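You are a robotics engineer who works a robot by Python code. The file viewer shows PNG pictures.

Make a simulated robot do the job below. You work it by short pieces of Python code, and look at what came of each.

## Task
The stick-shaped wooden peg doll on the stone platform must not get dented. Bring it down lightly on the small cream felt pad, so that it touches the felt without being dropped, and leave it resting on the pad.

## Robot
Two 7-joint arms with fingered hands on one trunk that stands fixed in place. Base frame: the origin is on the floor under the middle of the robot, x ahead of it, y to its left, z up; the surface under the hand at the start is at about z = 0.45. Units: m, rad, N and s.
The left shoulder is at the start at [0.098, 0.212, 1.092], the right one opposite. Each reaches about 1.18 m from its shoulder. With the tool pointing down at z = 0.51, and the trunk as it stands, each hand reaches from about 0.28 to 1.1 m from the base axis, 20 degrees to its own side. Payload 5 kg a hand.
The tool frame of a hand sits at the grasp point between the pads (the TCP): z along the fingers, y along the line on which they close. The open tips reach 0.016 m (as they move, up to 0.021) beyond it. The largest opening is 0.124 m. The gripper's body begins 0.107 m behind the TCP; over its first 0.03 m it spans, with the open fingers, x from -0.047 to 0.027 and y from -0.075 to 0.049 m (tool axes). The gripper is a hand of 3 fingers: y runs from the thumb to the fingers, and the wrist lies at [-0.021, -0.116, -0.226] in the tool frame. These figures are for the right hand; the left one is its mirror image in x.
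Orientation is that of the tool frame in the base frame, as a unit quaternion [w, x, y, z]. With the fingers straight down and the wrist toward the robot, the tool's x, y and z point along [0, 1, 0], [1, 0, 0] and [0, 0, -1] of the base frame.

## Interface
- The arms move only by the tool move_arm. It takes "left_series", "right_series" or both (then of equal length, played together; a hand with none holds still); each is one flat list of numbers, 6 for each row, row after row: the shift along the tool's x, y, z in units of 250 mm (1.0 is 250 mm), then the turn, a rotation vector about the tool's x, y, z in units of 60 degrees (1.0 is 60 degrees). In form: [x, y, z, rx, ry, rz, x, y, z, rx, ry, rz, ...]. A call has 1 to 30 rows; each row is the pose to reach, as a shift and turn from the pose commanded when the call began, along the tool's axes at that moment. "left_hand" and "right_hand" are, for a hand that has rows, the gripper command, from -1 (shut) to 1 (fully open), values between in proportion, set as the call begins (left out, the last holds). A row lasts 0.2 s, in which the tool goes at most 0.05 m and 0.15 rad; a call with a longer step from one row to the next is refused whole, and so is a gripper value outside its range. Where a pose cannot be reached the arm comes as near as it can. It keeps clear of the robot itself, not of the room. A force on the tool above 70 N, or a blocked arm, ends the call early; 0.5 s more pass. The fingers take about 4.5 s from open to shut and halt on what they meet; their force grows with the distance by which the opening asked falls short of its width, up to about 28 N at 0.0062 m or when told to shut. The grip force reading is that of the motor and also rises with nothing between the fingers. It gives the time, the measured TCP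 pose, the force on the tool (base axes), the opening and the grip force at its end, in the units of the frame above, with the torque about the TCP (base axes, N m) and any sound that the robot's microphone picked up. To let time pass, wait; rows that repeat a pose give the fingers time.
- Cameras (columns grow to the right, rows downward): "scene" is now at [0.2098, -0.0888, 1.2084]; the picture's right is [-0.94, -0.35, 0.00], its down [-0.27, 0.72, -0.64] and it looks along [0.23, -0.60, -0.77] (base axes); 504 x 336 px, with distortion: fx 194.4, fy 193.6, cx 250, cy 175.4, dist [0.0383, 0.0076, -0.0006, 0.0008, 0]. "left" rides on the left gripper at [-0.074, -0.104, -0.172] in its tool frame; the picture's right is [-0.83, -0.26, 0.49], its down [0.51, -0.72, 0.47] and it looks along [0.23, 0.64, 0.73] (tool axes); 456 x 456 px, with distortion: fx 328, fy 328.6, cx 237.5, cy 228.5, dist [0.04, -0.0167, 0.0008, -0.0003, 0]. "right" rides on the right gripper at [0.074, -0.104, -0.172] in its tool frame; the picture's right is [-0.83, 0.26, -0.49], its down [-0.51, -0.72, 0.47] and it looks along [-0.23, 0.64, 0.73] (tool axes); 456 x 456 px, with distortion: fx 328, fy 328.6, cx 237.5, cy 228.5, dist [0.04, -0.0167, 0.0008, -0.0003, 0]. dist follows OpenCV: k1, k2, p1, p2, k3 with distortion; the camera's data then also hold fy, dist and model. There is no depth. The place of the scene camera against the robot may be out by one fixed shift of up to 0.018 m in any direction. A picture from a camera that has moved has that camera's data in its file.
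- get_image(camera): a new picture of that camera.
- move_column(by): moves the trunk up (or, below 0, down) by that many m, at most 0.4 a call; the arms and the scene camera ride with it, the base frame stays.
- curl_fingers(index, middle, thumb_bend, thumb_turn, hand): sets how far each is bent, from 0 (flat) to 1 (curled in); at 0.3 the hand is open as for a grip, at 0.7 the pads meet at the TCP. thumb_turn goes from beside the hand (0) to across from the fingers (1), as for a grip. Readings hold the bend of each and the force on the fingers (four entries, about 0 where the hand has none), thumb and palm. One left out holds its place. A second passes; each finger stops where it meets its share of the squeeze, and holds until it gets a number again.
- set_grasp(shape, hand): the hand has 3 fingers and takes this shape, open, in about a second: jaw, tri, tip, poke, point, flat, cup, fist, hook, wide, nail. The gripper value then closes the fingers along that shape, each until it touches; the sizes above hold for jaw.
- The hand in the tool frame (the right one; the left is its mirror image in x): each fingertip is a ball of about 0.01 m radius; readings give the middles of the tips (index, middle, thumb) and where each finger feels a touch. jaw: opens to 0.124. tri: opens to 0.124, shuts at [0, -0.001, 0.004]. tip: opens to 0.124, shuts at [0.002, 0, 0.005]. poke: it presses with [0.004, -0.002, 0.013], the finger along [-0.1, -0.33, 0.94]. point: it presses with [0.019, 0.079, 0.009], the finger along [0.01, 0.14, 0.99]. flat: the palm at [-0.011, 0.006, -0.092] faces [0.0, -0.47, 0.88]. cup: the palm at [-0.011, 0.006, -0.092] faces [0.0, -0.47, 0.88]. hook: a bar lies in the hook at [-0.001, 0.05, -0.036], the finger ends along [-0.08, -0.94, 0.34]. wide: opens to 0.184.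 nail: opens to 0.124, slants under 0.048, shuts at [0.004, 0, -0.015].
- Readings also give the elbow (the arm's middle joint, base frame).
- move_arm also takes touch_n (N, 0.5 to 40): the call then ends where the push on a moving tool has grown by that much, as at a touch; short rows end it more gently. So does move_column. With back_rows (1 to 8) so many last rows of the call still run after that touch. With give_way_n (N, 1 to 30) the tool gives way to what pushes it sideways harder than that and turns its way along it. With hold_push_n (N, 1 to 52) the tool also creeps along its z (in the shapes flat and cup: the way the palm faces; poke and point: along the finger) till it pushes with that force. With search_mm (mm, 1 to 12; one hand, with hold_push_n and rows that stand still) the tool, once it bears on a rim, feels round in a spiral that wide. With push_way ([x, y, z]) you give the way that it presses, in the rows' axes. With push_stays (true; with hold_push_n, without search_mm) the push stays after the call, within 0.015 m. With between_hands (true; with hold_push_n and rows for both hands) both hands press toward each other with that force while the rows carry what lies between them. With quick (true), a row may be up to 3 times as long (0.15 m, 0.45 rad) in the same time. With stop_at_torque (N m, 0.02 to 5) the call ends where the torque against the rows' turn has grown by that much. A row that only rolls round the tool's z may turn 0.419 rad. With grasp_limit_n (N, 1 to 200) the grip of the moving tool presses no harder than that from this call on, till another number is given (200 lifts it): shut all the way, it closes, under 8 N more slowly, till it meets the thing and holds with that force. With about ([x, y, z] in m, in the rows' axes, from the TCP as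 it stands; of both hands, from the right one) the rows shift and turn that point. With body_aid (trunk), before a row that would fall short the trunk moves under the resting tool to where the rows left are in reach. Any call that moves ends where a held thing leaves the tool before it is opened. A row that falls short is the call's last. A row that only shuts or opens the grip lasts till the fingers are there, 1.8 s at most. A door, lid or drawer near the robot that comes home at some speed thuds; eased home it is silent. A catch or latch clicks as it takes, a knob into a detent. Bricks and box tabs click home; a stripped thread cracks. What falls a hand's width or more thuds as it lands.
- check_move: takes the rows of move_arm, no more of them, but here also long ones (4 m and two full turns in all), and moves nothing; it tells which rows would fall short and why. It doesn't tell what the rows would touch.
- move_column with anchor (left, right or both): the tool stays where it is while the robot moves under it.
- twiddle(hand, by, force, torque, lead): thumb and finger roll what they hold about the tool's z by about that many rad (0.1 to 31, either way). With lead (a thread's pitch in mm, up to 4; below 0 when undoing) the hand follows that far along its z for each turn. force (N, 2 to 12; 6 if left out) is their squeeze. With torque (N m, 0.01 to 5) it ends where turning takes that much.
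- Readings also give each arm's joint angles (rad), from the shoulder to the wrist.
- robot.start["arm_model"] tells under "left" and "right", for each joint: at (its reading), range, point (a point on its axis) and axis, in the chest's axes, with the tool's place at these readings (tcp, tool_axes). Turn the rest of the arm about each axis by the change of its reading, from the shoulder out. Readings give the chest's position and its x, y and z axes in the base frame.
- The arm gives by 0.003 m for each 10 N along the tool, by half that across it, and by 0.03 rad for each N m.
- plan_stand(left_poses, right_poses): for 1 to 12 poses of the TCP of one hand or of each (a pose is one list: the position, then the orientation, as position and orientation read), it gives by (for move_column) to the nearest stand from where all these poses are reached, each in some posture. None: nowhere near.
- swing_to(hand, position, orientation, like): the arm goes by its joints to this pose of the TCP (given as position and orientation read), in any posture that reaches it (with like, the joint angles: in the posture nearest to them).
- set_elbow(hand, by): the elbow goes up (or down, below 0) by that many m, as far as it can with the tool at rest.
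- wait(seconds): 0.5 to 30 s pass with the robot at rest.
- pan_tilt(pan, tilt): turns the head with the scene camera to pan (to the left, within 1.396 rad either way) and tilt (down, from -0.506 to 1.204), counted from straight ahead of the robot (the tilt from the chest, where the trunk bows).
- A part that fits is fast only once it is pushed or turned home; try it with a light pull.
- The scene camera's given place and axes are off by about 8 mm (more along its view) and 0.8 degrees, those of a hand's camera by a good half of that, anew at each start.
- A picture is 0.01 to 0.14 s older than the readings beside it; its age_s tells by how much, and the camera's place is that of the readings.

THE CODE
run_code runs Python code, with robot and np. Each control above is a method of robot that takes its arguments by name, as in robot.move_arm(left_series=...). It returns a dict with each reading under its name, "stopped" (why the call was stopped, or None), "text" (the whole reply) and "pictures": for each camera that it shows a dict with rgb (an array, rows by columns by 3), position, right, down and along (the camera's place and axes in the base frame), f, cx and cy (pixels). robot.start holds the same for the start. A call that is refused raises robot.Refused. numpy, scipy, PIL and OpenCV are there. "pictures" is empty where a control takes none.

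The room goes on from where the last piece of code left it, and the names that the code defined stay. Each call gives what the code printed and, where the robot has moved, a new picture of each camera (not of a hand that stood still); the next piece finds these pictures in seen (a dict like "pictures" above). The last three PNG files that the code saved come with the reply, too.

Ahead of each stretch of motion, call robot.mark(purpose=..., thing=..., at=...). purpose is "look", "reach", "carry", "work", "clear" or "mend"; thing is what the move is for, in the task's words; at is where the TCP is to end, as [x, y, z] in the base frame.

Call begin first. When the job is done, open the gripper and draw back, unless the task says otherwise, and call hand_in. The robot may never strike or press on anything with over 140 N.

Request:
begin()

```text
The code runs in /workdir/runs/start0.
time_s: 0.0
left_position: [0.8007, -0.1327, 0.739]
left_orientation: [0.0, 0.707, 0.708, 0.0]
left_force: [-0.3, 0.2, 0.2]
left_wrist_torque: [0.03, -0.05, -0.01]
left_opening: 0.1237
left_gripper_force: 0.0
left_shape: jaw
left_bend: [0.3, 0.3, 0.3, 0.97]
left_finger forces: [0.0, 0.0, 0.1, 0.0, 0.1, 0.0]
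left_fingertips: [[-0.0089, 0.0704, 0.004], [0.016, 0.071, 0.0053], [0.0007, -0.0724, 0.0026]]
left_joint angles: [2.058, 0.279, -1.665, 1.634, -2.363, 1.351, -1.658]
left_elbow: [0.561, 0.3107, 1.0248]
right_position: [0.348, -0.4908, 0.6301]
right_orientation: [0.0, 0.707, 0.707, 0.0]
right_force: [-0.9, -0.2, 0.0]
right_wrist_torque: [0.05, 0.01, -0.01]
right_opening: 0.1238
right_gripper_force: 0.0
right_shape: jaw
right_bend: [0.3, 0.3, 0.3, 0.97]
right_finger forces: [0.0, 0.0, 0.1, 0.1, 0.0, 0.0]
right_fingertips: [[0.0087, 0.0711, 0.0048], [-0.0157, 0.0729, 0.0044], [0.0001, -0.0716, 0.0016]]
right_joint angles: [-0.937, 0.995, 0.857, 2.391, 0.567, -0.548, 0.693]
right_elbow: [-0.1407, -0.6295, 1.0676]
trunk travel left (down, up): [-0.281, 0.283]
chest position: [0.081, 0.0001, 1.1045]
chest axes: [[0.8103, 0.0002, -0.586], [-0.0002, 1.0, 0.0], [0.586, 0.0001, 0.8103]]
head pan, tilt: [-1.21, 0.876]
at 0 s; pictures: scene, right, left
```

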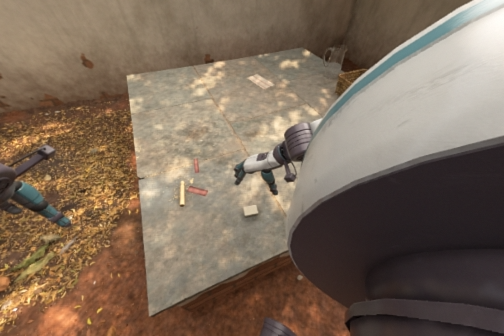

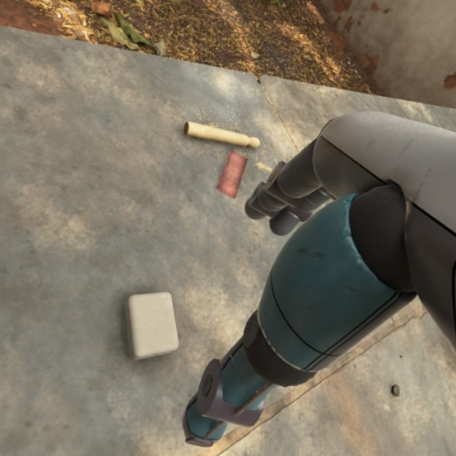

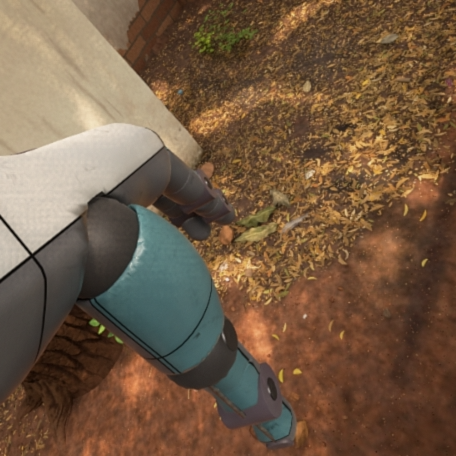

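```python
import cv2, os
from PIL import Image
print(robot.start.keys())
P=robot.start['pictures']
for k,v in P.items():
    print(k,{a:b for a,b in v.items() if a!='rgb'})
def big(p,box,s,name):
    im=Image.fromarray(p['rgb']).crop(box)
    im=im.resize((im.width*s,im.height*s),Image.BICUBIC); im.save(name)
big(P['scene'],(160,140,300,240),8,'s.png')
big(P['right'],(160,100,300,220),8,'r1.png')
big(P['right'],(100,270,210,380),8,'r2.png')
print(robot.start['arm_model'])
```

```text
dict_keys(['stopped', 'text', 'time_s', 'left_position', 'left_orientation', 'left_force', 'left_wrist_torque', 'left_opening', 'left_gripper_force', 'left_shape', 'left_bend', 'left_finger forces', 'left_fingertips', 'left_joint angles', 'left_elbow', 'right_position', 'right_orientation', 'right_force', 'right_wrist_torque', 'right_opening', 'right_gripper_force', 'right_shape', 'right_bend', 'right_finger forces', 'right_fingertips', 'right_joint angles', 'right_elbow', 'trunk travel left (down, up)', 'chest position', 'chest axes', 'head pan, tilt', 'pictures', 'arm_model'])
scene {'position': array([ 0.2098, -0.0888,  1.2084]), 'right': array([-0.9352, -0.3542,  0.    ]), 'down': array([-0.2723,  0.7188, -0.6397]), 'along': array([ 0.2266, -0.5982, -0.7686]), 'f': 194.4, 'cx': 250.0, 'cy': 175.4, 'fy': 193.6, 'dist': array([ 0.0383,  0.0076, -0.0006,  0.0008,  0.    ]), 'model': 'radial', 'age_s': 0.022}
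right {'position': array([ 0.2434, -0.4175,  0.8012]), 'right': array([ 0.2614, -0.8306,  0.4917]), 'down': array([-0.7222, -0.5062, -0.4713]), 'along': array([ 0.6404, -0.232 , -0.7322]), 'f': 328.0, 'cx': 237.5, 'cy': 228.5, 'fy': 328.6, 'dist': array([ 0.04  , -0.0167,  0.0008, -0.0003,  0.    ]), 'model': 'radial', 'age_s': 0.025}
left {'position': array([ 0.6975, -0.2072,  0.9091]), 'right': array([-0.2623, -0.8302, -0.4919]), 'down': array([-0.722 ,  0.5071, -0.4708]), 'along': array([ 0.6404,  0.2316, -0.7324]), 'f': 328.0, 'cx': 237.5, 'cy': 228.5, 'fy': 328.6, 'dist': array([ 0.04  , -0.0167,  0.0008, -0.0003,  0.    ]), 'model': 'radial', 'age_s': 0.021}
{'left': {'at': [2.05757, 0.28013, -1.66574, 1.63363, -2.36265, 1.35071, -1.65736], 'range': [[-1.15192, 2.96706], [-0.40143, 2.56563], [-2.56563, 2.56563], [0.03491, 2.51327], [-2.86234, 2.86234], [-2.00713, 2.00713], [-3.00197, 3.00197]], 'point': [[0.02, 0.1279, 0.0], [0.02, 0.2117, 0.0], [0.1419, 0.2514, 0.0645], [0.4367, 0.3096, 0.2167], [0.5008, 0.18, 0.2352], [0.5709, -0.1119, 0.2402], [0.6235, -0.1119, 0.224]], 'axis': [[0.0, -1.0, 0.0], [-0.4678, 0.0, 0.8838], [-0.8494, -0.2765, -0.4496], [0.4425, 0.0912, -0.8921], [-0.2337, 0.9722, -0.0166], [0.2934, 0.0867, 0.9521], [-0.9557, -0.0001, 0.2945]], 'slides': [False, False, False, False, False, False, False], 'tcp': [0.7969, -0.1333, 0.1253], 'tool_axes': [[-0.0001, 1.0, -0.0002], [0.8103, 0.0002, 0.586], [0.586, -0.0001, -0.8103]]}, 'right': {'at': [-0.93811, 0.99414, 0.85748, 2.3918, 0.56671, -0.54768, 0.69202], 'range': [[-1.15192, 2.96706], [-0.40143, 2.56563], [-2.56563, 2.56563], [0.03491, 2.51327], [-2.86234, 2.86234], [-2.00713, 2.00713], [-3.00197, 3.00197]], 'point': [[0.02, -0.128, 0.0], [0.02, -0.2117, 0.0], [-0.0431, -0.3321, -0.0463], [-0.1581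, -0.6276, -0.1597], [-0.0133, -0.612, -0.153], [0.2672, -0.5121, -0.1135], [0.3197, -0.5121, -0.1296]], 'axis': [[0.0, -1.0, 0.0], [-0.5913, 0.0, 0.8064], [-0.4396, -0.8383, -0.3224], [-0.0048, -0.3568, 0.9342], [0.9338, 0.3325, 0.1318], [0.188, -0.7696, 0.6102], [0.9557, 0.0001, -0.2942]], 'slides': [False, False, False, False, False, False, False], 'tcp': [0.4932, -0.4907, -0.2283], 'tool_axes': [[-0.0002, 1.0, -0.0004], [0.8102, 0.0004, 0.5862], [0.5862, -0.0002, -0.8102]]}}
at 0 s; pictures: s.png, r1.png, r2.png
```

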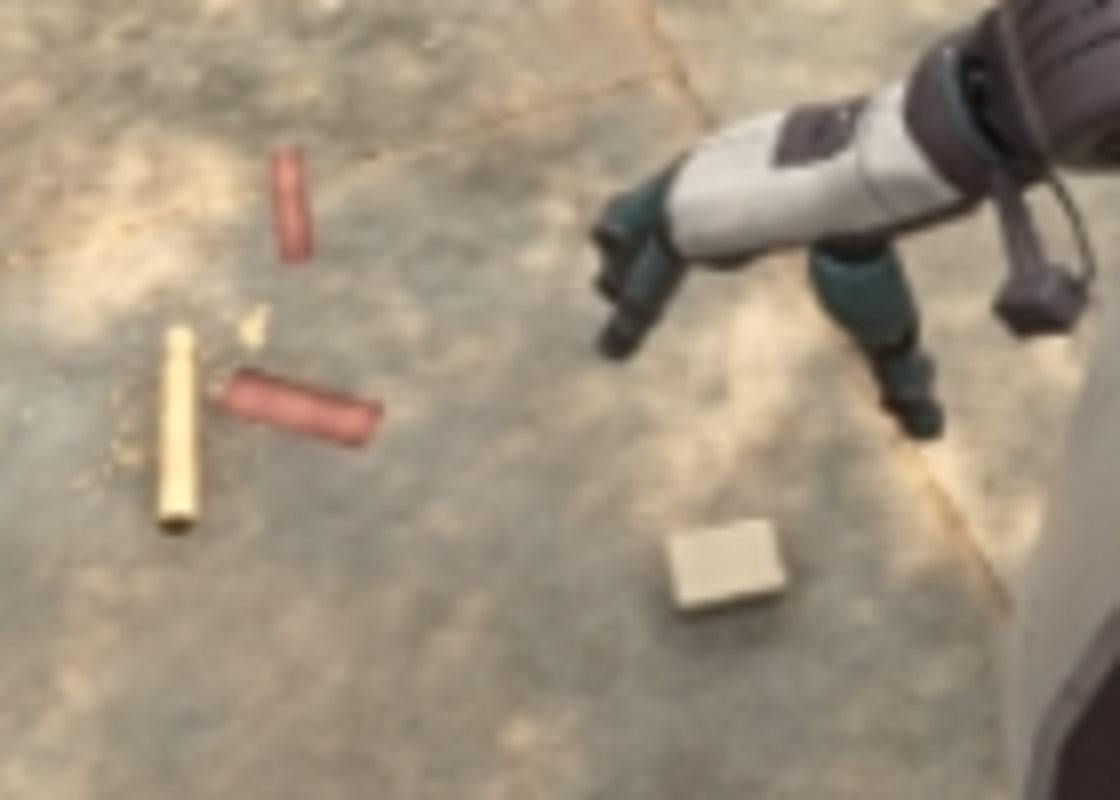

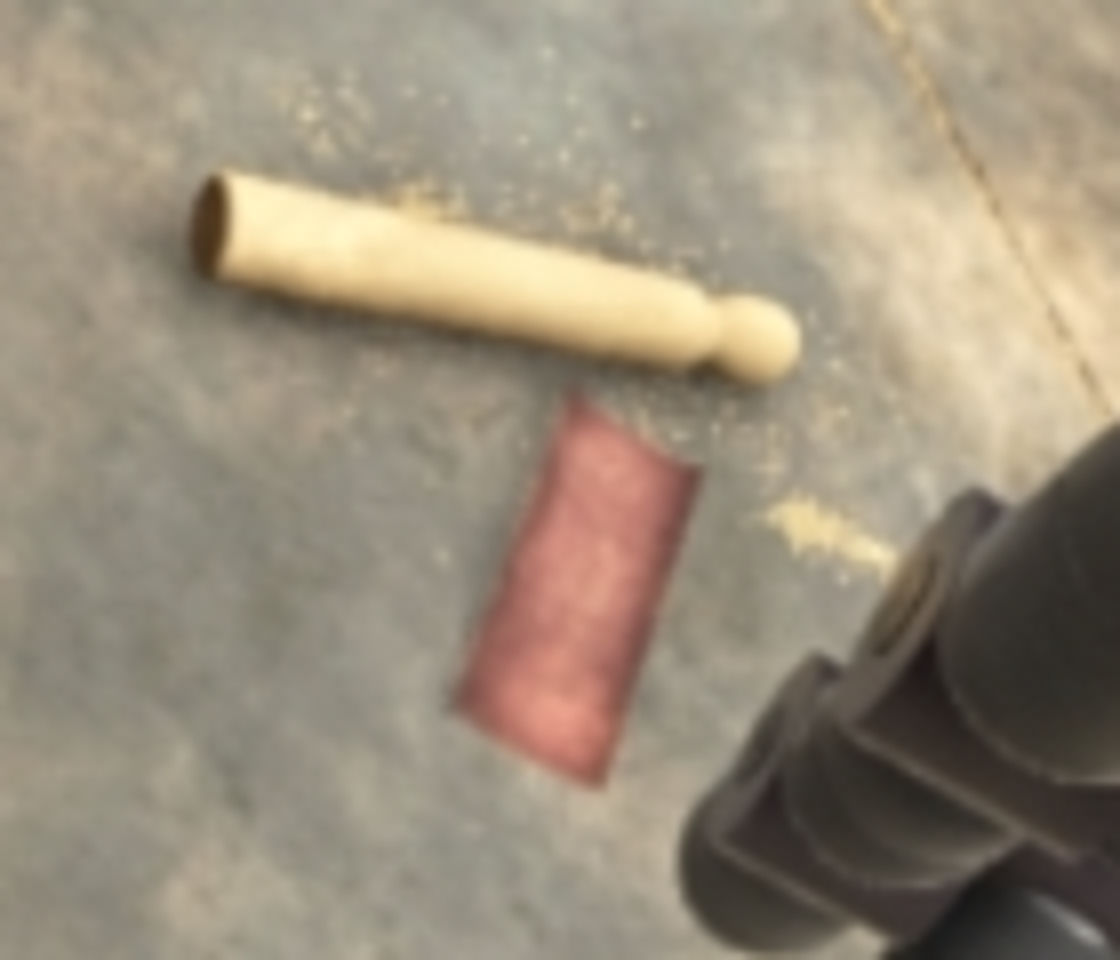

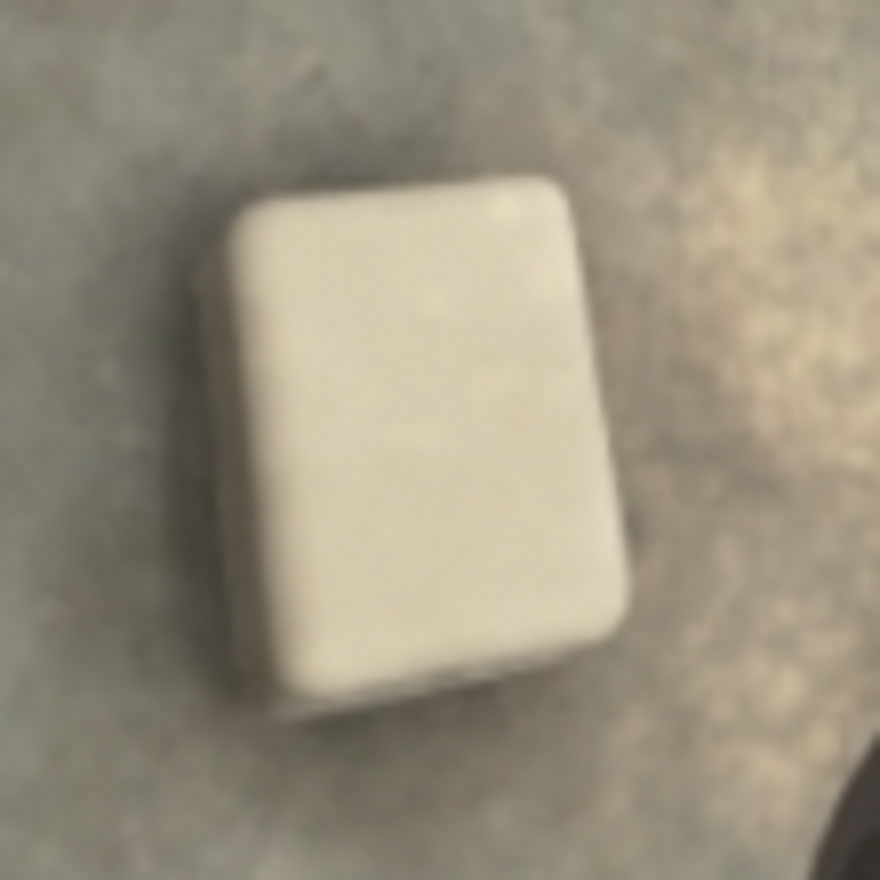

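```python
from scipy.spatial.transform import Rotation as Rot
np.set_printoptions(precision=4,suppress=True)
def KD(p): return np.array([[p['f'],0,p['cx']],[0,p['fy'],p['cy']],[0,0,1]]),np.array(p['dist'])
def ray(p,uv):
    K,D=KD(p)
    x,y=cv2.undistortPoints(np.array([[uv]],float),K,D)[0,0]
    d=p['right']*x+p['down']*y+p['along']; return np.array(p['position']),d/np.linalg.norm(d)
def onz(p,uv,z):
    o,d=ray(p,uv); return o+d*(z-o[2])/d[2]
def proj(p,X):
    X=np.atleast_2d(X)-p['position']; c=X@np.array([p['right'],p['down'],p['along']]).T
    K,D=KD(p); return cv2.projectPoints(c,np.zeros(3),np.zeros(3),K,D)[0][:,0]
def tri(obs):
    A=np.zeros((3,3));b=np.zeros(3)
    R=[ray(p,uv) for p,uv in obs]
    for o,d in R:
        M=np.eye(3)-np.outer(d,d);A+=M;b+=M@o
    X=np.linalg.solve(A,b)
    return X,[round(float(np.linalg.norm(np.cross(X-o,d))),4) for o,d in R]
def c(o,s,X,Y): return (o[0]+X/s-.5,o[1]+Y/s-.5)
S=P['scene'];R0=P['right']
s=lambda X,Y:c((160,140),8,X,Y); r1=lambda X,Y:c((160,100),8,X,Y); r2=lambda X,Y:c((100,270),8,X,Y)
pairs={'foot':(s(177,520),r1(210,226)),'head':(s(180,340),r1(757,339)),
'sp1':(s(218,405),r1(574,393)),'sp2':(s(238,368),r1(706,466)),'sp3':(s(386,403),r1(603,790)),'sp4':(s(366,448),r1(450,708)),
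'padA':(s(664,535),r2(560,170)),'padB':(s(771,518),r2(636,625)),'padC':(s(789,586),r2(285,710)),'padD':(s(681,611),r2(230,200))}
for k,(a,b) in pairs.items():
    print(k,*tri([(S,a),(R0,b)]),onz(S,a,.46),onz(R0,b,.46))
```

```text
foot [ 0.6378 -0.3938  0.4837] [0.0027, 0.0027] [ 0.6542 -0.4062  0.46  ] [ 0.6638 -0.3903  0.46  ]
head [ 0.7038 -0.4967  0.4858] [0.0035, 0.0035] [ 0.7241 -0.5152  0.46  ] [ 0.7368 -0.4999  0.46  ]
sp1 [ 0.6608 -0.4675  0.481 ] [0.003, 0.003] [ 0.6762 -0.4816  0.46  ] [ 0.6844 -0.4683  0.46  ]
sp2 [ 0.6674 -0.4973  0.478 ] [0.0017, 0.0017] [ 0.68   -0.5092  0.46  ] [ 0.689  -0.5001  0.46  ]
sp3 [ 0.5725 -0.5027  0.4807] [0.0029, 0.0029] [ 0.585  -0.5175  0.46  ] [ 0.5905 -0.5055  0.46  ]
sp4 [ 0.5673 -0.4711  0.4823] [0.0025, 0.0025] [ 0.5803 -0.4853  0.46  ] [ 0.5872 -0.4728  0.46  ]
padA [ 0.3864 -0.467   0.5074] [0.0003, 0.0003] [ 0.3981 -0.4924  0.46  ] [ 0.4098 -0.4752  0.46  ]
padB [ 0.3388 -0.4943  0.5127] [0.0021, 0.0021] [ 0.3465 -0.5236  0.46  ] [ 0.3587 -0.5097  0.46  ]
padC [ 0.3188 -0.4652  0.5025] [0.0021, 0.0021] [ 0.3232 -0.4869  0.46  ] [ 0.332  -0.4728  0.46  ]
padD [ 0.3655 -0.4341  0.5005] [0.0025, 0.0025] [ 0.3721 -0.4524  0.46  ] [ 0.3848 -0.4375  0.46  ]
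at 0 s; pictures: none, as the robot has not moved
```

```python
ims=[robot.get_image(camera='scene') for i in range(6)]
print(ims[0].keys())
def pic(r,cam): return r['pictures'][cam]
def avg(cam,n=6):
    L=[pic(robot.get_image(camera=cam),cam) for i in range(n)]
    p=dict(L[-1]); p['rgb']=np.mean([l['rgb'] for l in L],0).round().astype(np.uint8); return p
S=avg('scene');R0=avg('right')
big(S,(100,30,370,330),4,'s.png')
big(S,(230,60,290,100),14,'s2.png')
big(R0,(0,0,456,456),2,'r.png')
print(ims[-1].get('time_s'))
```

```text
dict_keys(['stopped', 'text', 'taken', 'pictures'])
None
at 0 s; pictures: s.png, s2.png, r.png
```

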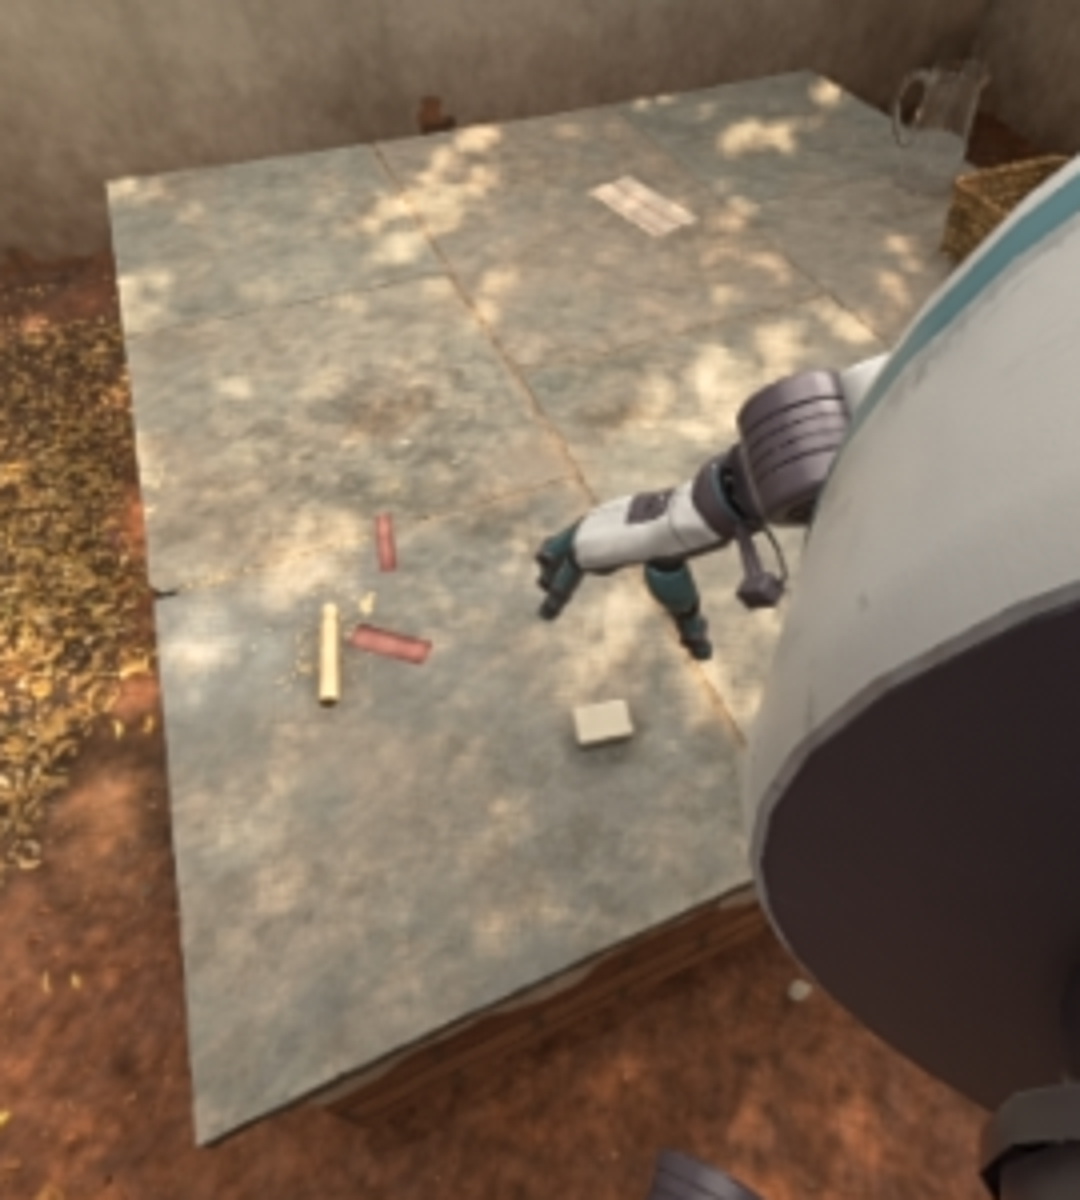

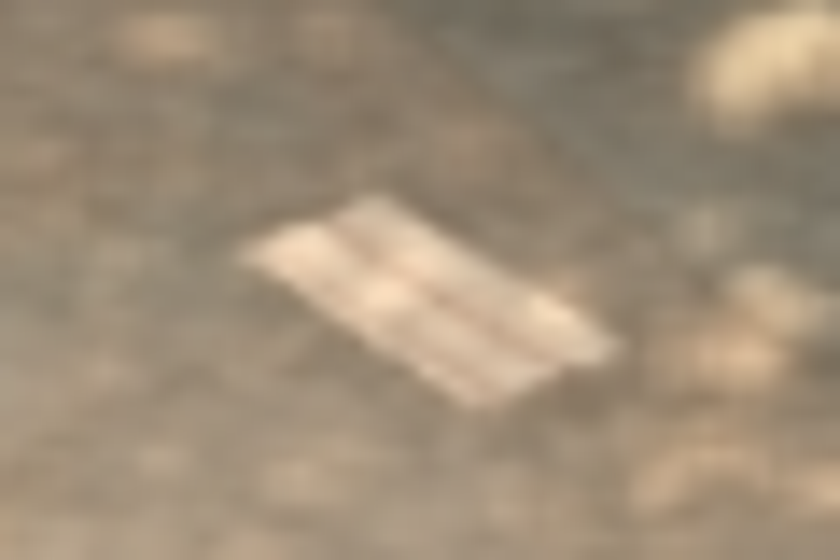

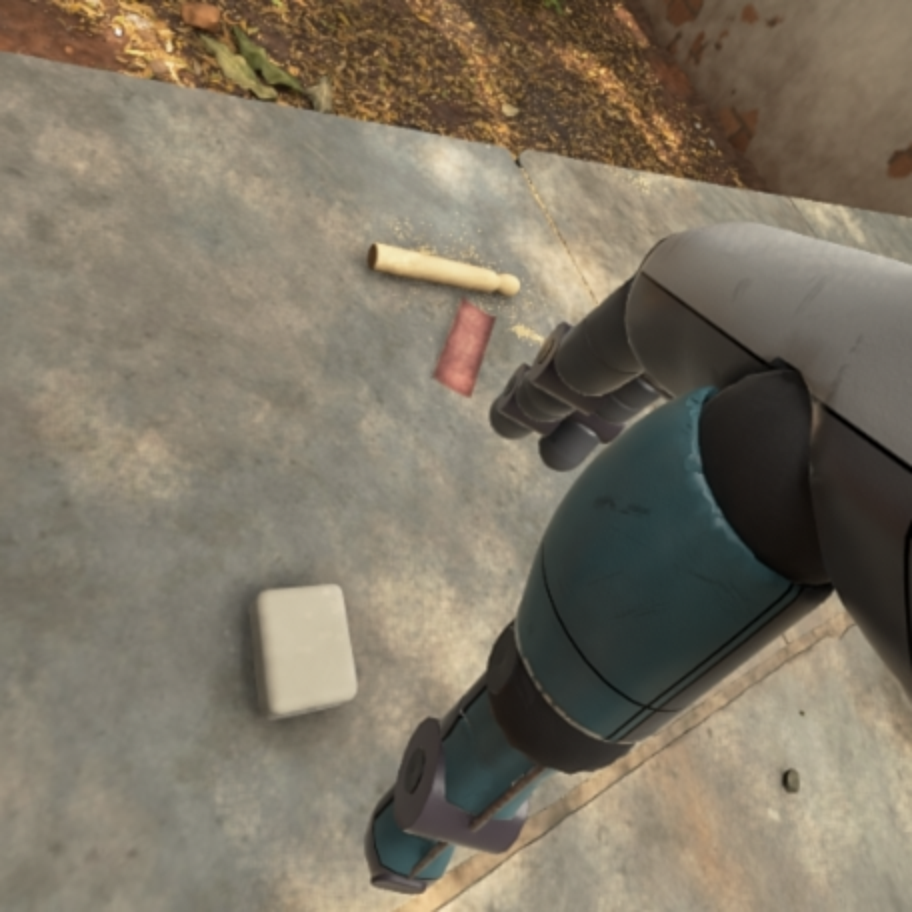

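```python
def Ryaw(deg):
    return Rot.from_euler('z',deg,degrees=True)*Rot.from_matrix(np.array([[0,1,0],[1,0,0],[0,0,-1]]).T)
def q2R(q): return Rot.from_quat([q[1],q[2],q[3],q[0]])
def R2q(R): q=R.as_quat(); return [q[3],q[0],q[1],q[2]]
cmd=[np.array(robot.start['right_position']),q2R(robot.start['right_orientation'])]
def rows(poses,frm=None):
    p0,Q0=frm or cmd; out=[]
    for p,Q in poses:
        out+=list(Q0.inv().apply(np.array(p)-p0)/.25)+list((Q0.inv()*Q).as_rotvec()/np.radians(60))
    return [float(x) for x in out]
camT=dict(position=cmd[1].inv().apply(R0['position']-cmd[0]),**{k:cmd[1].inv().apply(R0[k]) for k in('right','down','along')})
print(camT)
def camat(p,Q):
    d=dict(R0); d['position']=np.array(p)+Q.apply(camT['position'])
    for k in('right','down','along'): d[k]=Q.apply(camT[k])
    return d
foot=np.array([.66,-.392,.462]);tip=np.array([.737,-.508,.462])
im=cv2.resize(R0['rgb'],None,fx=2,fy=2)
for p,col in [((.695,-.443,.56),(255,0,0)),((.665,-.43,.56),(0,255,0)),((.655,-.45,.56),(0,0,255)),((.68,-.43,.53),(255,255,0)),((.695,-.443,.468),(255,0,255))]:
    uv=proj(camat(p,Ryaw(33.5)),[foot,tip])*2
    cv2.line(im,tuple(uv[0].astype(int)),tuple(uv[1].astype(int)),col,3)
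for t in [(.009,.035,.009),(-.016,.035,.009),(0,-.035,.008)]:
    uv=proj(R0,cmd[0]+cmd[1].apply(t))[0]*2; cv2.circle(im,tuple(uv.astype(int)),30,(255,255,255),2)
Image.fromarray(im).save('r.png')
print(robot.check_move(right_series=rows([((.67,-.43,.56),Ryaw(33.5)),((.695,-.443,.468),Ryaw(33.5)),((.695,-.443,.55),Ryaw(33.5)),((.53,-.46,.56),Ryaw(-10)),((.365,-.47,.54),Ryaw(-56)),((.365,-.47,.49),Ryaw(-56))]))['text'])
print(robot.check_move(right_series=rows([((.67,-.43,.56),Ryaw(33.5)),((.695,-.443,.468),Ryaw(33.5)),((.695,-.443,.55),Ryaw(33.5)),((.365,-.47,.54),Ryaw(34)),((.365,-.47,.49),Ryaw(34))]))['text'])
```

```text
{'position': array([ 0.0733, -0.1046, -0.1711]), 'right': array([-0.8306,  0.2614, -0.4917]), 'down': array([-0.5062, -0.7222,  0.4713]), 'along': array([-0.232 ,  0.6404,  0.7322])}
every row is in reach
right fingertips at the last pose, as now bent (base frame): [[0.412, -0.524, 0.486], [0.391, -0.539, 0.485], [0.324, -0.41, 0.488]]
every row is in reach
right fingertips at the last pose, as now bent (base frame): [[0.418, -0.423, 0.486], [0.433, -0.443, 0.485], [0.305, -0.51, 0.488]]
at 0 s; pictures: scene, r.png
```

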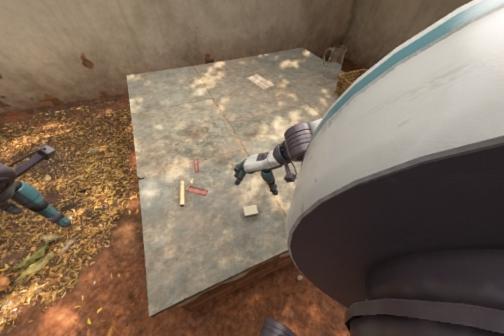

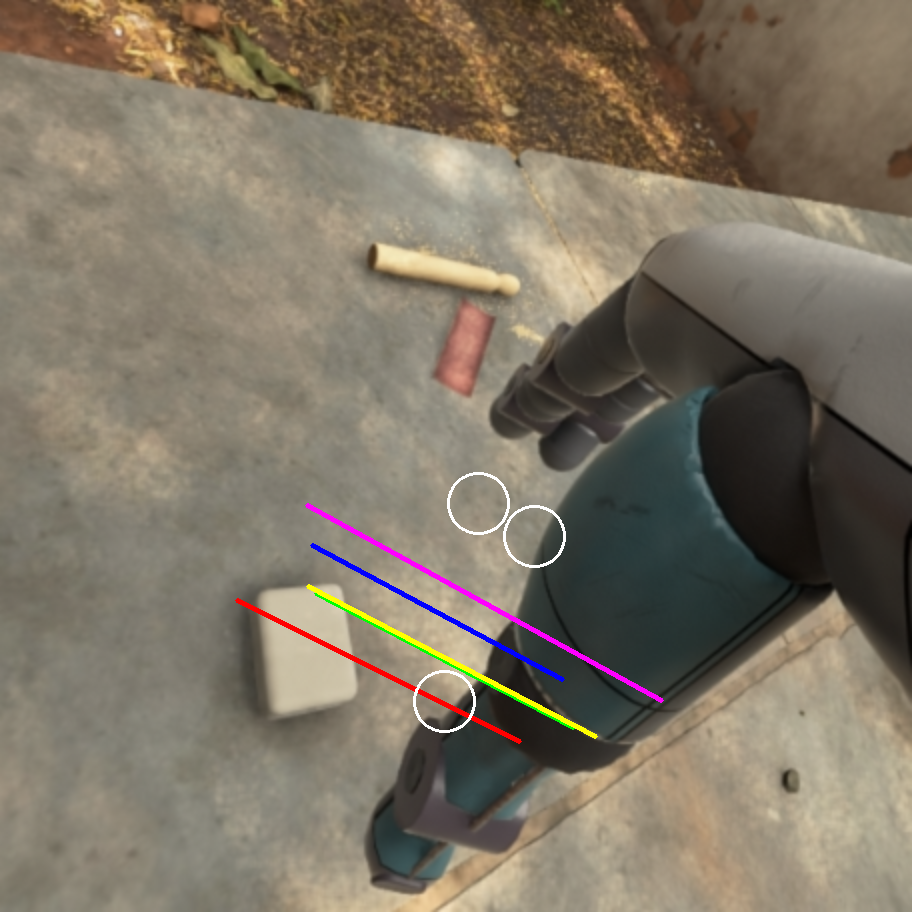

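```python
im=cv2.resize(R0['rgb'],None,fx=2,fy=2)
for p,yw,col in [((.62,-.46,.58),25,(255,0,0)),((.66,-.48,.58),30,(0,255,0)),((.68,-.485,.58),33,(0,0,255)),((.64,-.485,.59),25,(255,255,0)),((.60,-.48,.59),20,(255,0,255))]:
    uv=proj(camat(p,Ryaw(yw)),[foot,tip])*2
    cv2.line(im,tuple(uv[0].astype(int)),tuple(uv[1].astype(int)),col,3)
for t in [(.009,.05,.009),(-.016,.05,.009),(0,-.05,.008)]:
    uv=proj(R0,cmd[0]+cmd[1].apply(t))[0]*2; cv2.circle(im,tuple(uv.astype(int)),28,(255,255,255),2)
Image.fromarray(im).save('r.png')
```

```text
at 0 s; pictures: r.png
```

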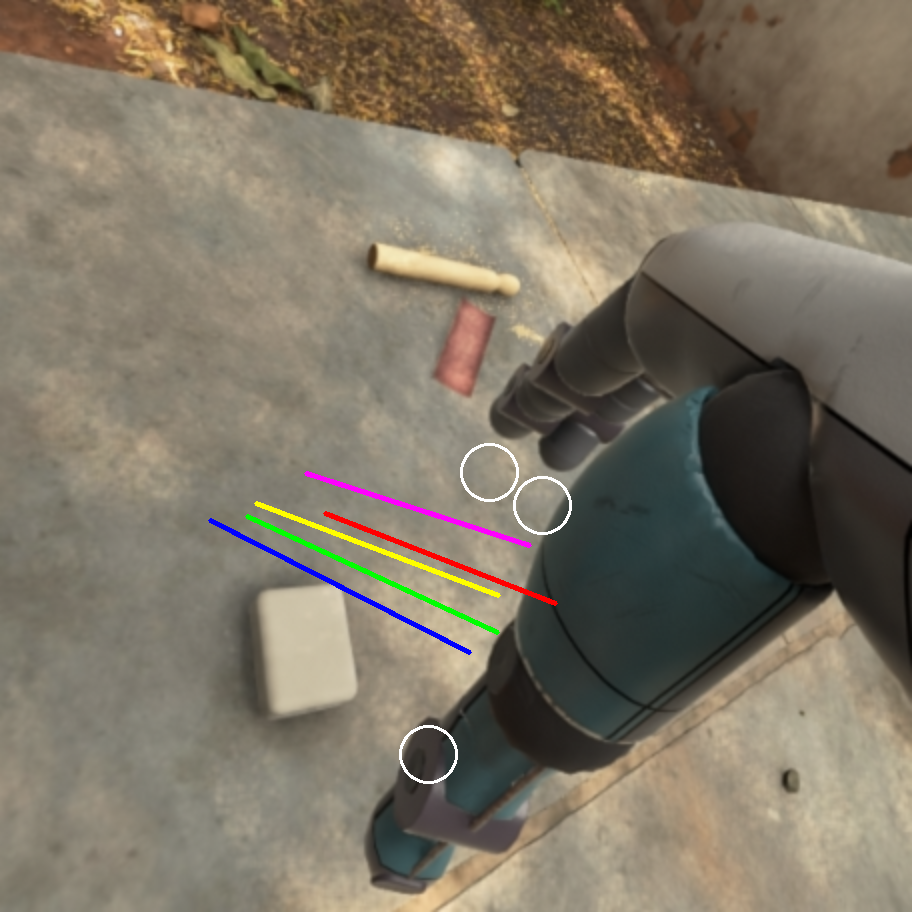

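```python
def ease(n): 
    t=np.arange(1,n+1)/n; return t*t*(3-2*t)
def line(p,Q,n,prof=None):
    p0,Q0=cmd; rv=(Q*Q0.inv()).as_rotvec()
    return [(p0+(np.array(p)-p0)*a,Rot.from_rotvec(rv*a)*Q0) for a in (ease(n) if prof is None else prof)]
def show(r):
    for k in ['stopped','time_s','right_position','right_orientation','right_force','right_wrist_torque','right_opening','right_gripper_force','right_finger forces','right_fingertips','right_joint angles','right_elbow']: print(k,r.get(k))
def go(poses,**kw):
    global last
    r=robot.move_arm(right_series=rows(poses),**kw); last=r
    if r['stopped']: cmd[0]=np.array(r['right_position']);cmd[1]=q2R(r['right_orientation'])
    else: cmd[0]=np.array(poses[-1][0]);cmd[1]=poses[-1][1]
    print('\n'.join(l for l in r['text'].split('\n') if not l.startswith('left')))
    return r
robot.mark(purpose='reach',thing='wooden peg doll',at=[.697,-.443,.468])
r=go(line((.65,-.495,.585),Ryaw(25),11))
R1=avg('right');S1=avg('scene')
big(R1,(0,0,456,456),2,'r.png')
big(R1,(100,220,280,380),6,'r1.png')
```

```text
time_s: 2.6
right_position: [0.649, -0.4942, 0.5855]
right_orientation: [-0.001, 0.536, 0.844, 0.003]
right_force: [0.6, 0.7, -0.1]
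right_wrist_torque: [0.01, 0.02, -0.02]
right_opening: 0.1238
right_gripper_force: 0.1
right_shape: jaw
right_bend: [0.3, 0.3, 0.3, 0.97]
right_finger forces: [0.1, 0.0, 0.0, 0.0, 0.0, 0.0]
right_fingertips: [[0.0087, 0.0711, 0.0048], [-0.0157, 0.0729, 0.0044], [0.0001, -0.0716, 0.0016]]
right_joint angles: [-0.777, 1.782, 0.735, 1.766, 1.494, -0.257, -0.038]
right_elbow: [0.223, -0.6731, 1.0899]
right joints allow a turn about the tool's z of: [0.0, 0.0]
trunk travel left (down, up): [-0.281, 0.283]
chest position: [0.0809, 0.0001, 1.1048]
chest axes: [[0.8104, 0.0001, -0.5858], [0.0, 1.0, 0.0001], [0.5858, 0.0, 0.8104]]
head pan, tilt: [-1.21, 0.876]
at 3 s; pictures: scene, right, r.png, r1.png
```

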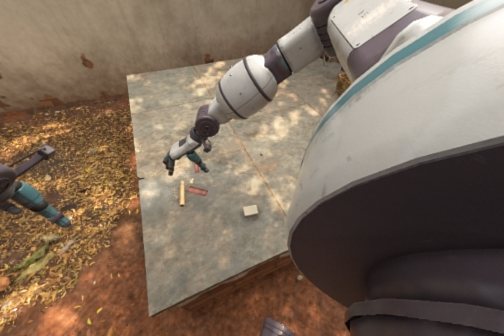

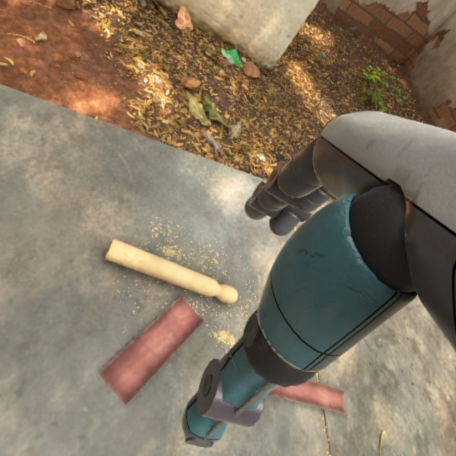

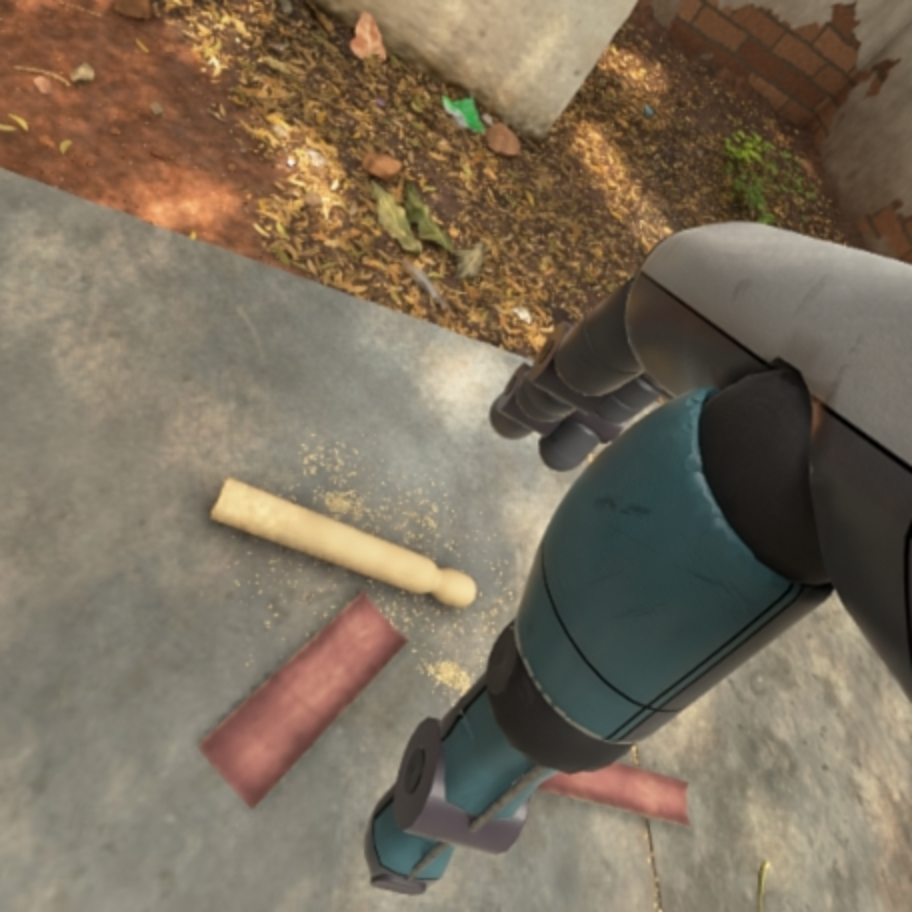

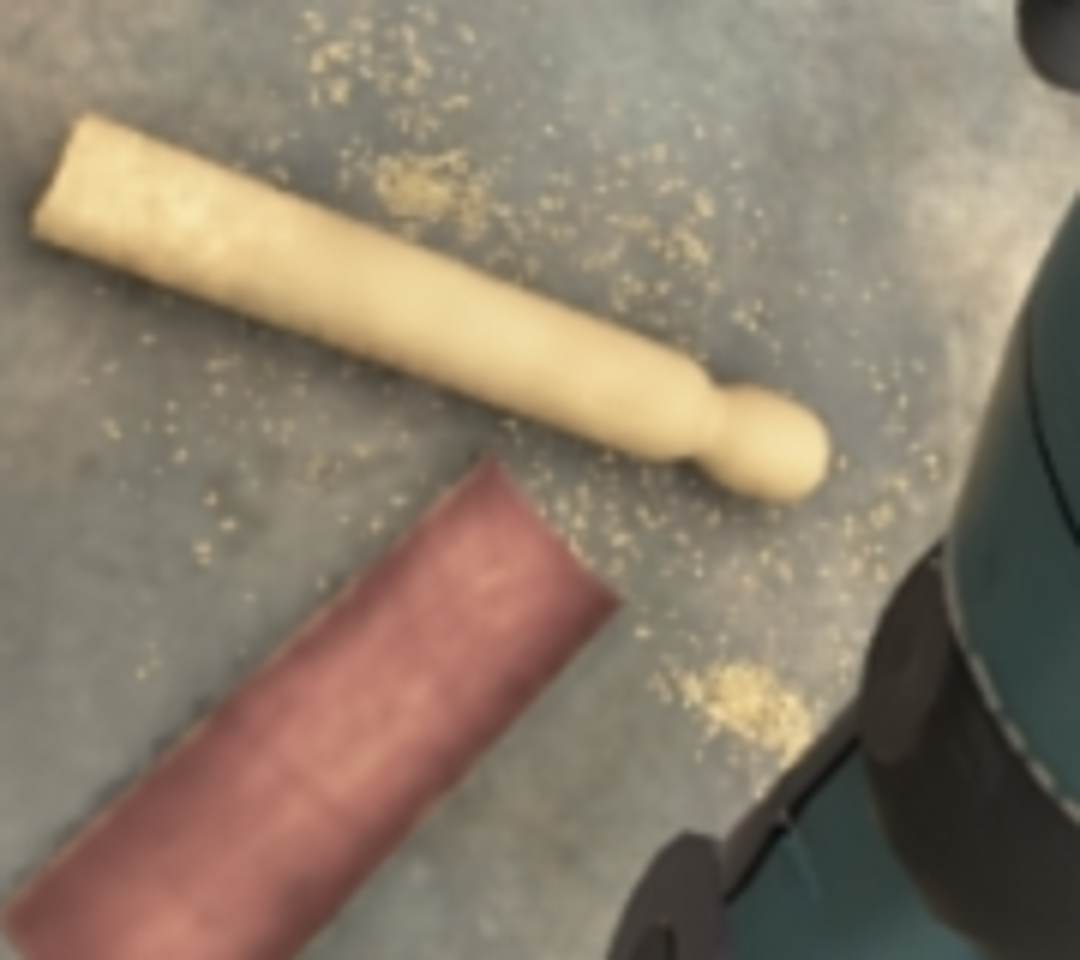

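```python
r3=lambda X,Y:c((100,220),6,X,Y)
p3={'foot':r3(57,173),'head':r3(771,445),'sp1':r3(492,452),'sp2':r3(624,601),'sp3':c((0,0),2,253,808),'sp4':c((0,0),2,200,746)}
for k in p3:
    print(k,*tri([(R0,pairs[k][1]),(R1,p3[k])]))
def ortho(p,z,x0=.40,x1=.92,y0=-.70,y1=-.15,res=.001):
    xs=np.arange(x0,x1,res);ys=np.arange(y1,y0,-res)
    X,Y=np.meshgrid(xs,ys);W=np.c_[X.ravel(),Y.ravel(),np.full(X.size,z)]
    uv=proj(p,W).reshape(X.shape+(2,)).astype(np.float32)
    return cv2.remap(p['rgb'],uv[...,0],uv[...,1],cv2.INTER_CUBIC),uv
o0,u0=ortho(R0,.455);o1,u1=ortho(R1,.455);os_,us=ortho(S,.455)
Image.fromarray(np.hstack([o0,o1,os_])).save('o.png')
im=cv2.resize(R1['rgb'],None,fx=4,fy=4,interpolation=cv2.INTER_CUBIC)
pm=np.array(r['right_position']);Qm=q2R(r['right_orientation'])
for t in r['right_fingertips']:
    X=pm+Qm.apply(t);uv=(proj(R1,X)[0]+.5)*4; rad=.01/np.dot(X-R1['position'],R1['along'])*328*4
    cv2.circle(im,tuple(uv.round().astype(int)),int(rad),(255,255,255),1)
Image.fromarray(im[700:1824,600:1400]).save('r.png')
```

```text
foot [ 0.6503 -0.391   0.471 ] [0.0002, 0.0002]
head [ 0.7169 -0.4955  0.474 ] [0.001, 0.001]
sp1 [ 0.6812 -0.4665  0.4629] [0.0014, 0.0014]
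sp2 [ 0.6815 -0.498   0.4659] [0.0008, 0.0008]
sp3 [ 0.5876 -0.5038  0.463 ] [0.0009, 0.0009]
sp4 [ 0.5867 -0.4721  0.4606] [0.0006, 0.0006]
at 3 s; pictures: o.png, r.png
```

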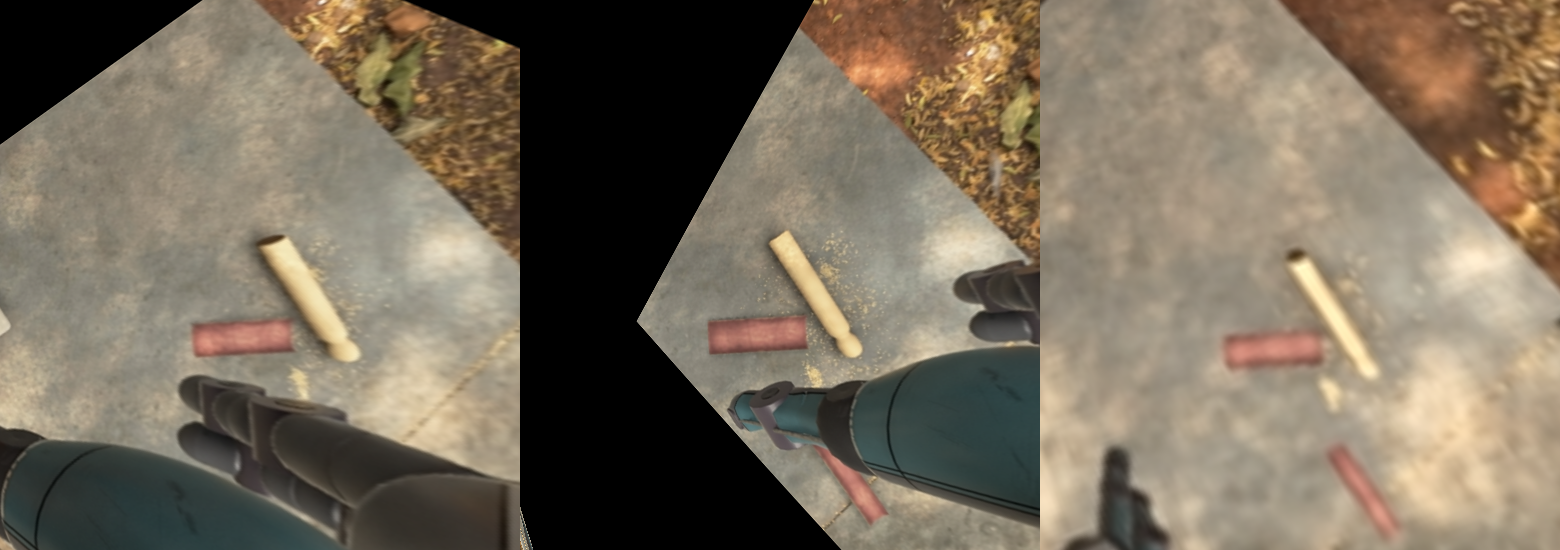

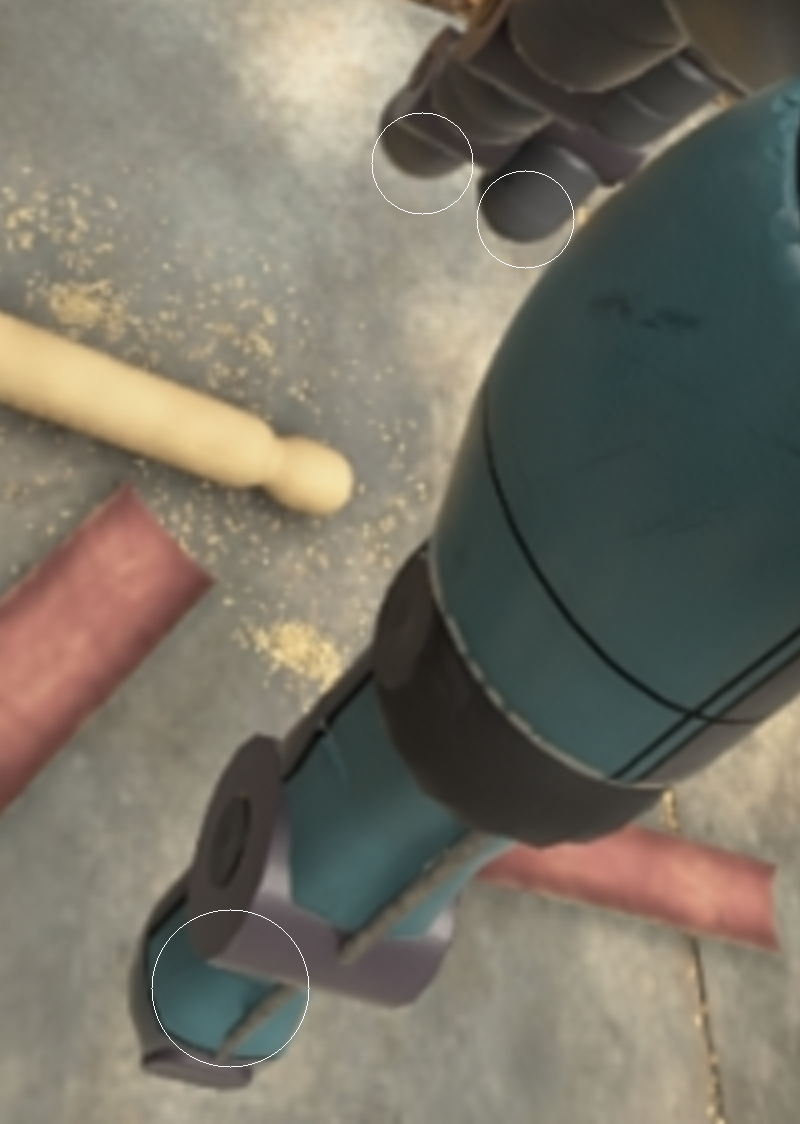

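```python
from scipy.optimize import least_squares
def hp(o,s1=1.2,s2=9):
    g=o.astype(np.float32); return cv2.GaussianBlur(g,(0,0),s1)-cv2.GaussianBlur(g,(0,0),s2)
def match(oa,ua,ob,ub,mask,h=18,sr=12,step=18,thr=.6,s1=1.2,off=(0,0)):
    A=hp(oa,s1);B=hp(ob,s1);out=[]
    H,W=mask.shape
    for y in range(h+sr+abs(off[1]),H-h-sr-abs(off[1]),step):
        for x in range(h+sr+abs(off[0]),W-h-sr-abs(off[0]),step):
            if not mask[y-h:y+h+1,x-h:x+h+1].all(): continue
            xb,yb=x+off[0],y+off[1]
            m=cv2.matchTemplate(B[yb-h-sr:yb+h+sr+1,xb-h-sr:xb+h+sr+1],A[y-h:y+h+1,x-h:x+h+1],cv2.TM_CCOEFF_NORMED)
            j,i=np.unravel_index(m.argmax(),m.shape)
            if m[j,i]<thr or min(i,j)==0 or max(i,j)==2*sr: continue
            dx=.5*(m[j,i-1]-m[j,i+1])/(m[j,i-1]-2*m[j,i]+m[j,i+1]);dy=.5*(m[j-1,i]-m[j+1,i])/(m[j-1,i]-2*m[j,i]+m[j+1,i])
            q=(float(xb+i-sr+dx),float(yb+j-sr+dy))
            b=[cv2.getRectSubPix(np.ascontiguousarray(ub[...,k]),(1,1),q)[0,0] for k in(0,1)]
            out.append((ua[y,x].astype(float),np.array(b,float),m[j,i],(x,y),(q[0]-x,q[1]-y)))
    return out
mask=np.zeros(o0.shape[:2],np.uint8)
cv2.fillPoly(mask,[np.array([(280,50),(495,255),(425,260),(425,335),(365,335),(295,220),(250,228),(283,312),(182,312),(182,365),(165,365),(128,320)])],1)
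M01=match(o1,u1,o0,u0,mask>0,h=16,step=14)
M1s=match(o1,u1,os_,us,mask>0,h=24,step=18,s1=3,off=(-3,13))
print(len(M01),len(M1s))
for m in M01[::4]+M1s[::2]: print(m[3],np.round(m[4],1),round(float(m[2]),2))
```

```text
119 46
(280, 98) [5.6 0.2] 0.69
(308, 112) [5.  0.7] 0.86
(308, 126) [5.2 0.7] 0.82
(294, 140) [5.2 1.8] 0.68
(252, 154) [4.3 1.2] 0.68
(308, 154) [5.1 1.4] 0.82
(252, 168) [3.8 2. ] 0.72
(308, 168) [5.6 0.6] 0.7
(364, 168) [3.9 3.7] 0.66
(280, 182) [4.2 1.1] 0.72
(336, 182) [5.3 2. ] 0.71
(238, 196) [4.3 1.2] 0.89
(294, 196) [5.7 0.9] 0.68
(350, 196) [4.9 2.3] 0.67
(238, 210) [4.8 1.9] 0.64
(364, 210) [6.  2.1] 0.92
(224, 224) [4.3 1.8] 0.92
(378, 224) [6.1 2. ] 0.93
(336, 238) [6.  1.8] 0.74
(392, 238) [5.4 2.6] 0.63
(196, 252) [3.6 1. ] 0.86
(364, 252) [5.8 2.3] 0.95
(196, 266) [3.8 1.3] 0.9
(350, 266) [6.1 2.5] 0.74
(406, 266) [6.3 0.9] 0.78
(224, 280) [3.9 1.8] 0.86
(392, 280) [6.3 2.3] 0.81
(196, 294) [4.1 1.5] 0.92
(252, 294) [5.3 1.5] 0.87
(378, 308) [6.4 2.5] 0.71
(291, 121) [-3.9 13.8] 0.71
(291, 139) [-3.1 12.8] 0.74
(273, 157) [-4.2 13. ] 0.72
(309, 157) [-2.6 11.4] 0.65
(255, 175) [-2.8 11.7] 0.62
(291, 175) [-3.6 12.1] 0.75
(327, 175) [-3.2 13.8] 0.81
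(237, 193) [-4.4 12.2] 0.76
(273, 193) [-3.7 13.1] 0.72
(309, 193) [-3.1 13.3] 0.69
(345, 193) [-3.  13.8] 0.81
(381, 193) [-2.9 14. ] 0.82
(363, 211) [-2.9 14.1] 0.88
(399, 211) [-2.8 12.9] 0.81
(363, 229) [-3.6 14.6] 0.89
(399, 229) [-3.4 14.4] 0.8
(219, 247) [-5.4 14.2] 0.72
(381, 247) [-4.5 16.2] 0.8
(201, 265) [-4.5 12. ] 0.88
(363, 265) [-4.3 13.8] 0.91
(399, 265) [-3.5 15.6] 0.8
(219, 283) [-6.  14.6] 0.71
(381, 283) [-4.6 15.3] 0.73
at 3 s; pictures: none, as the robot has not moved
```

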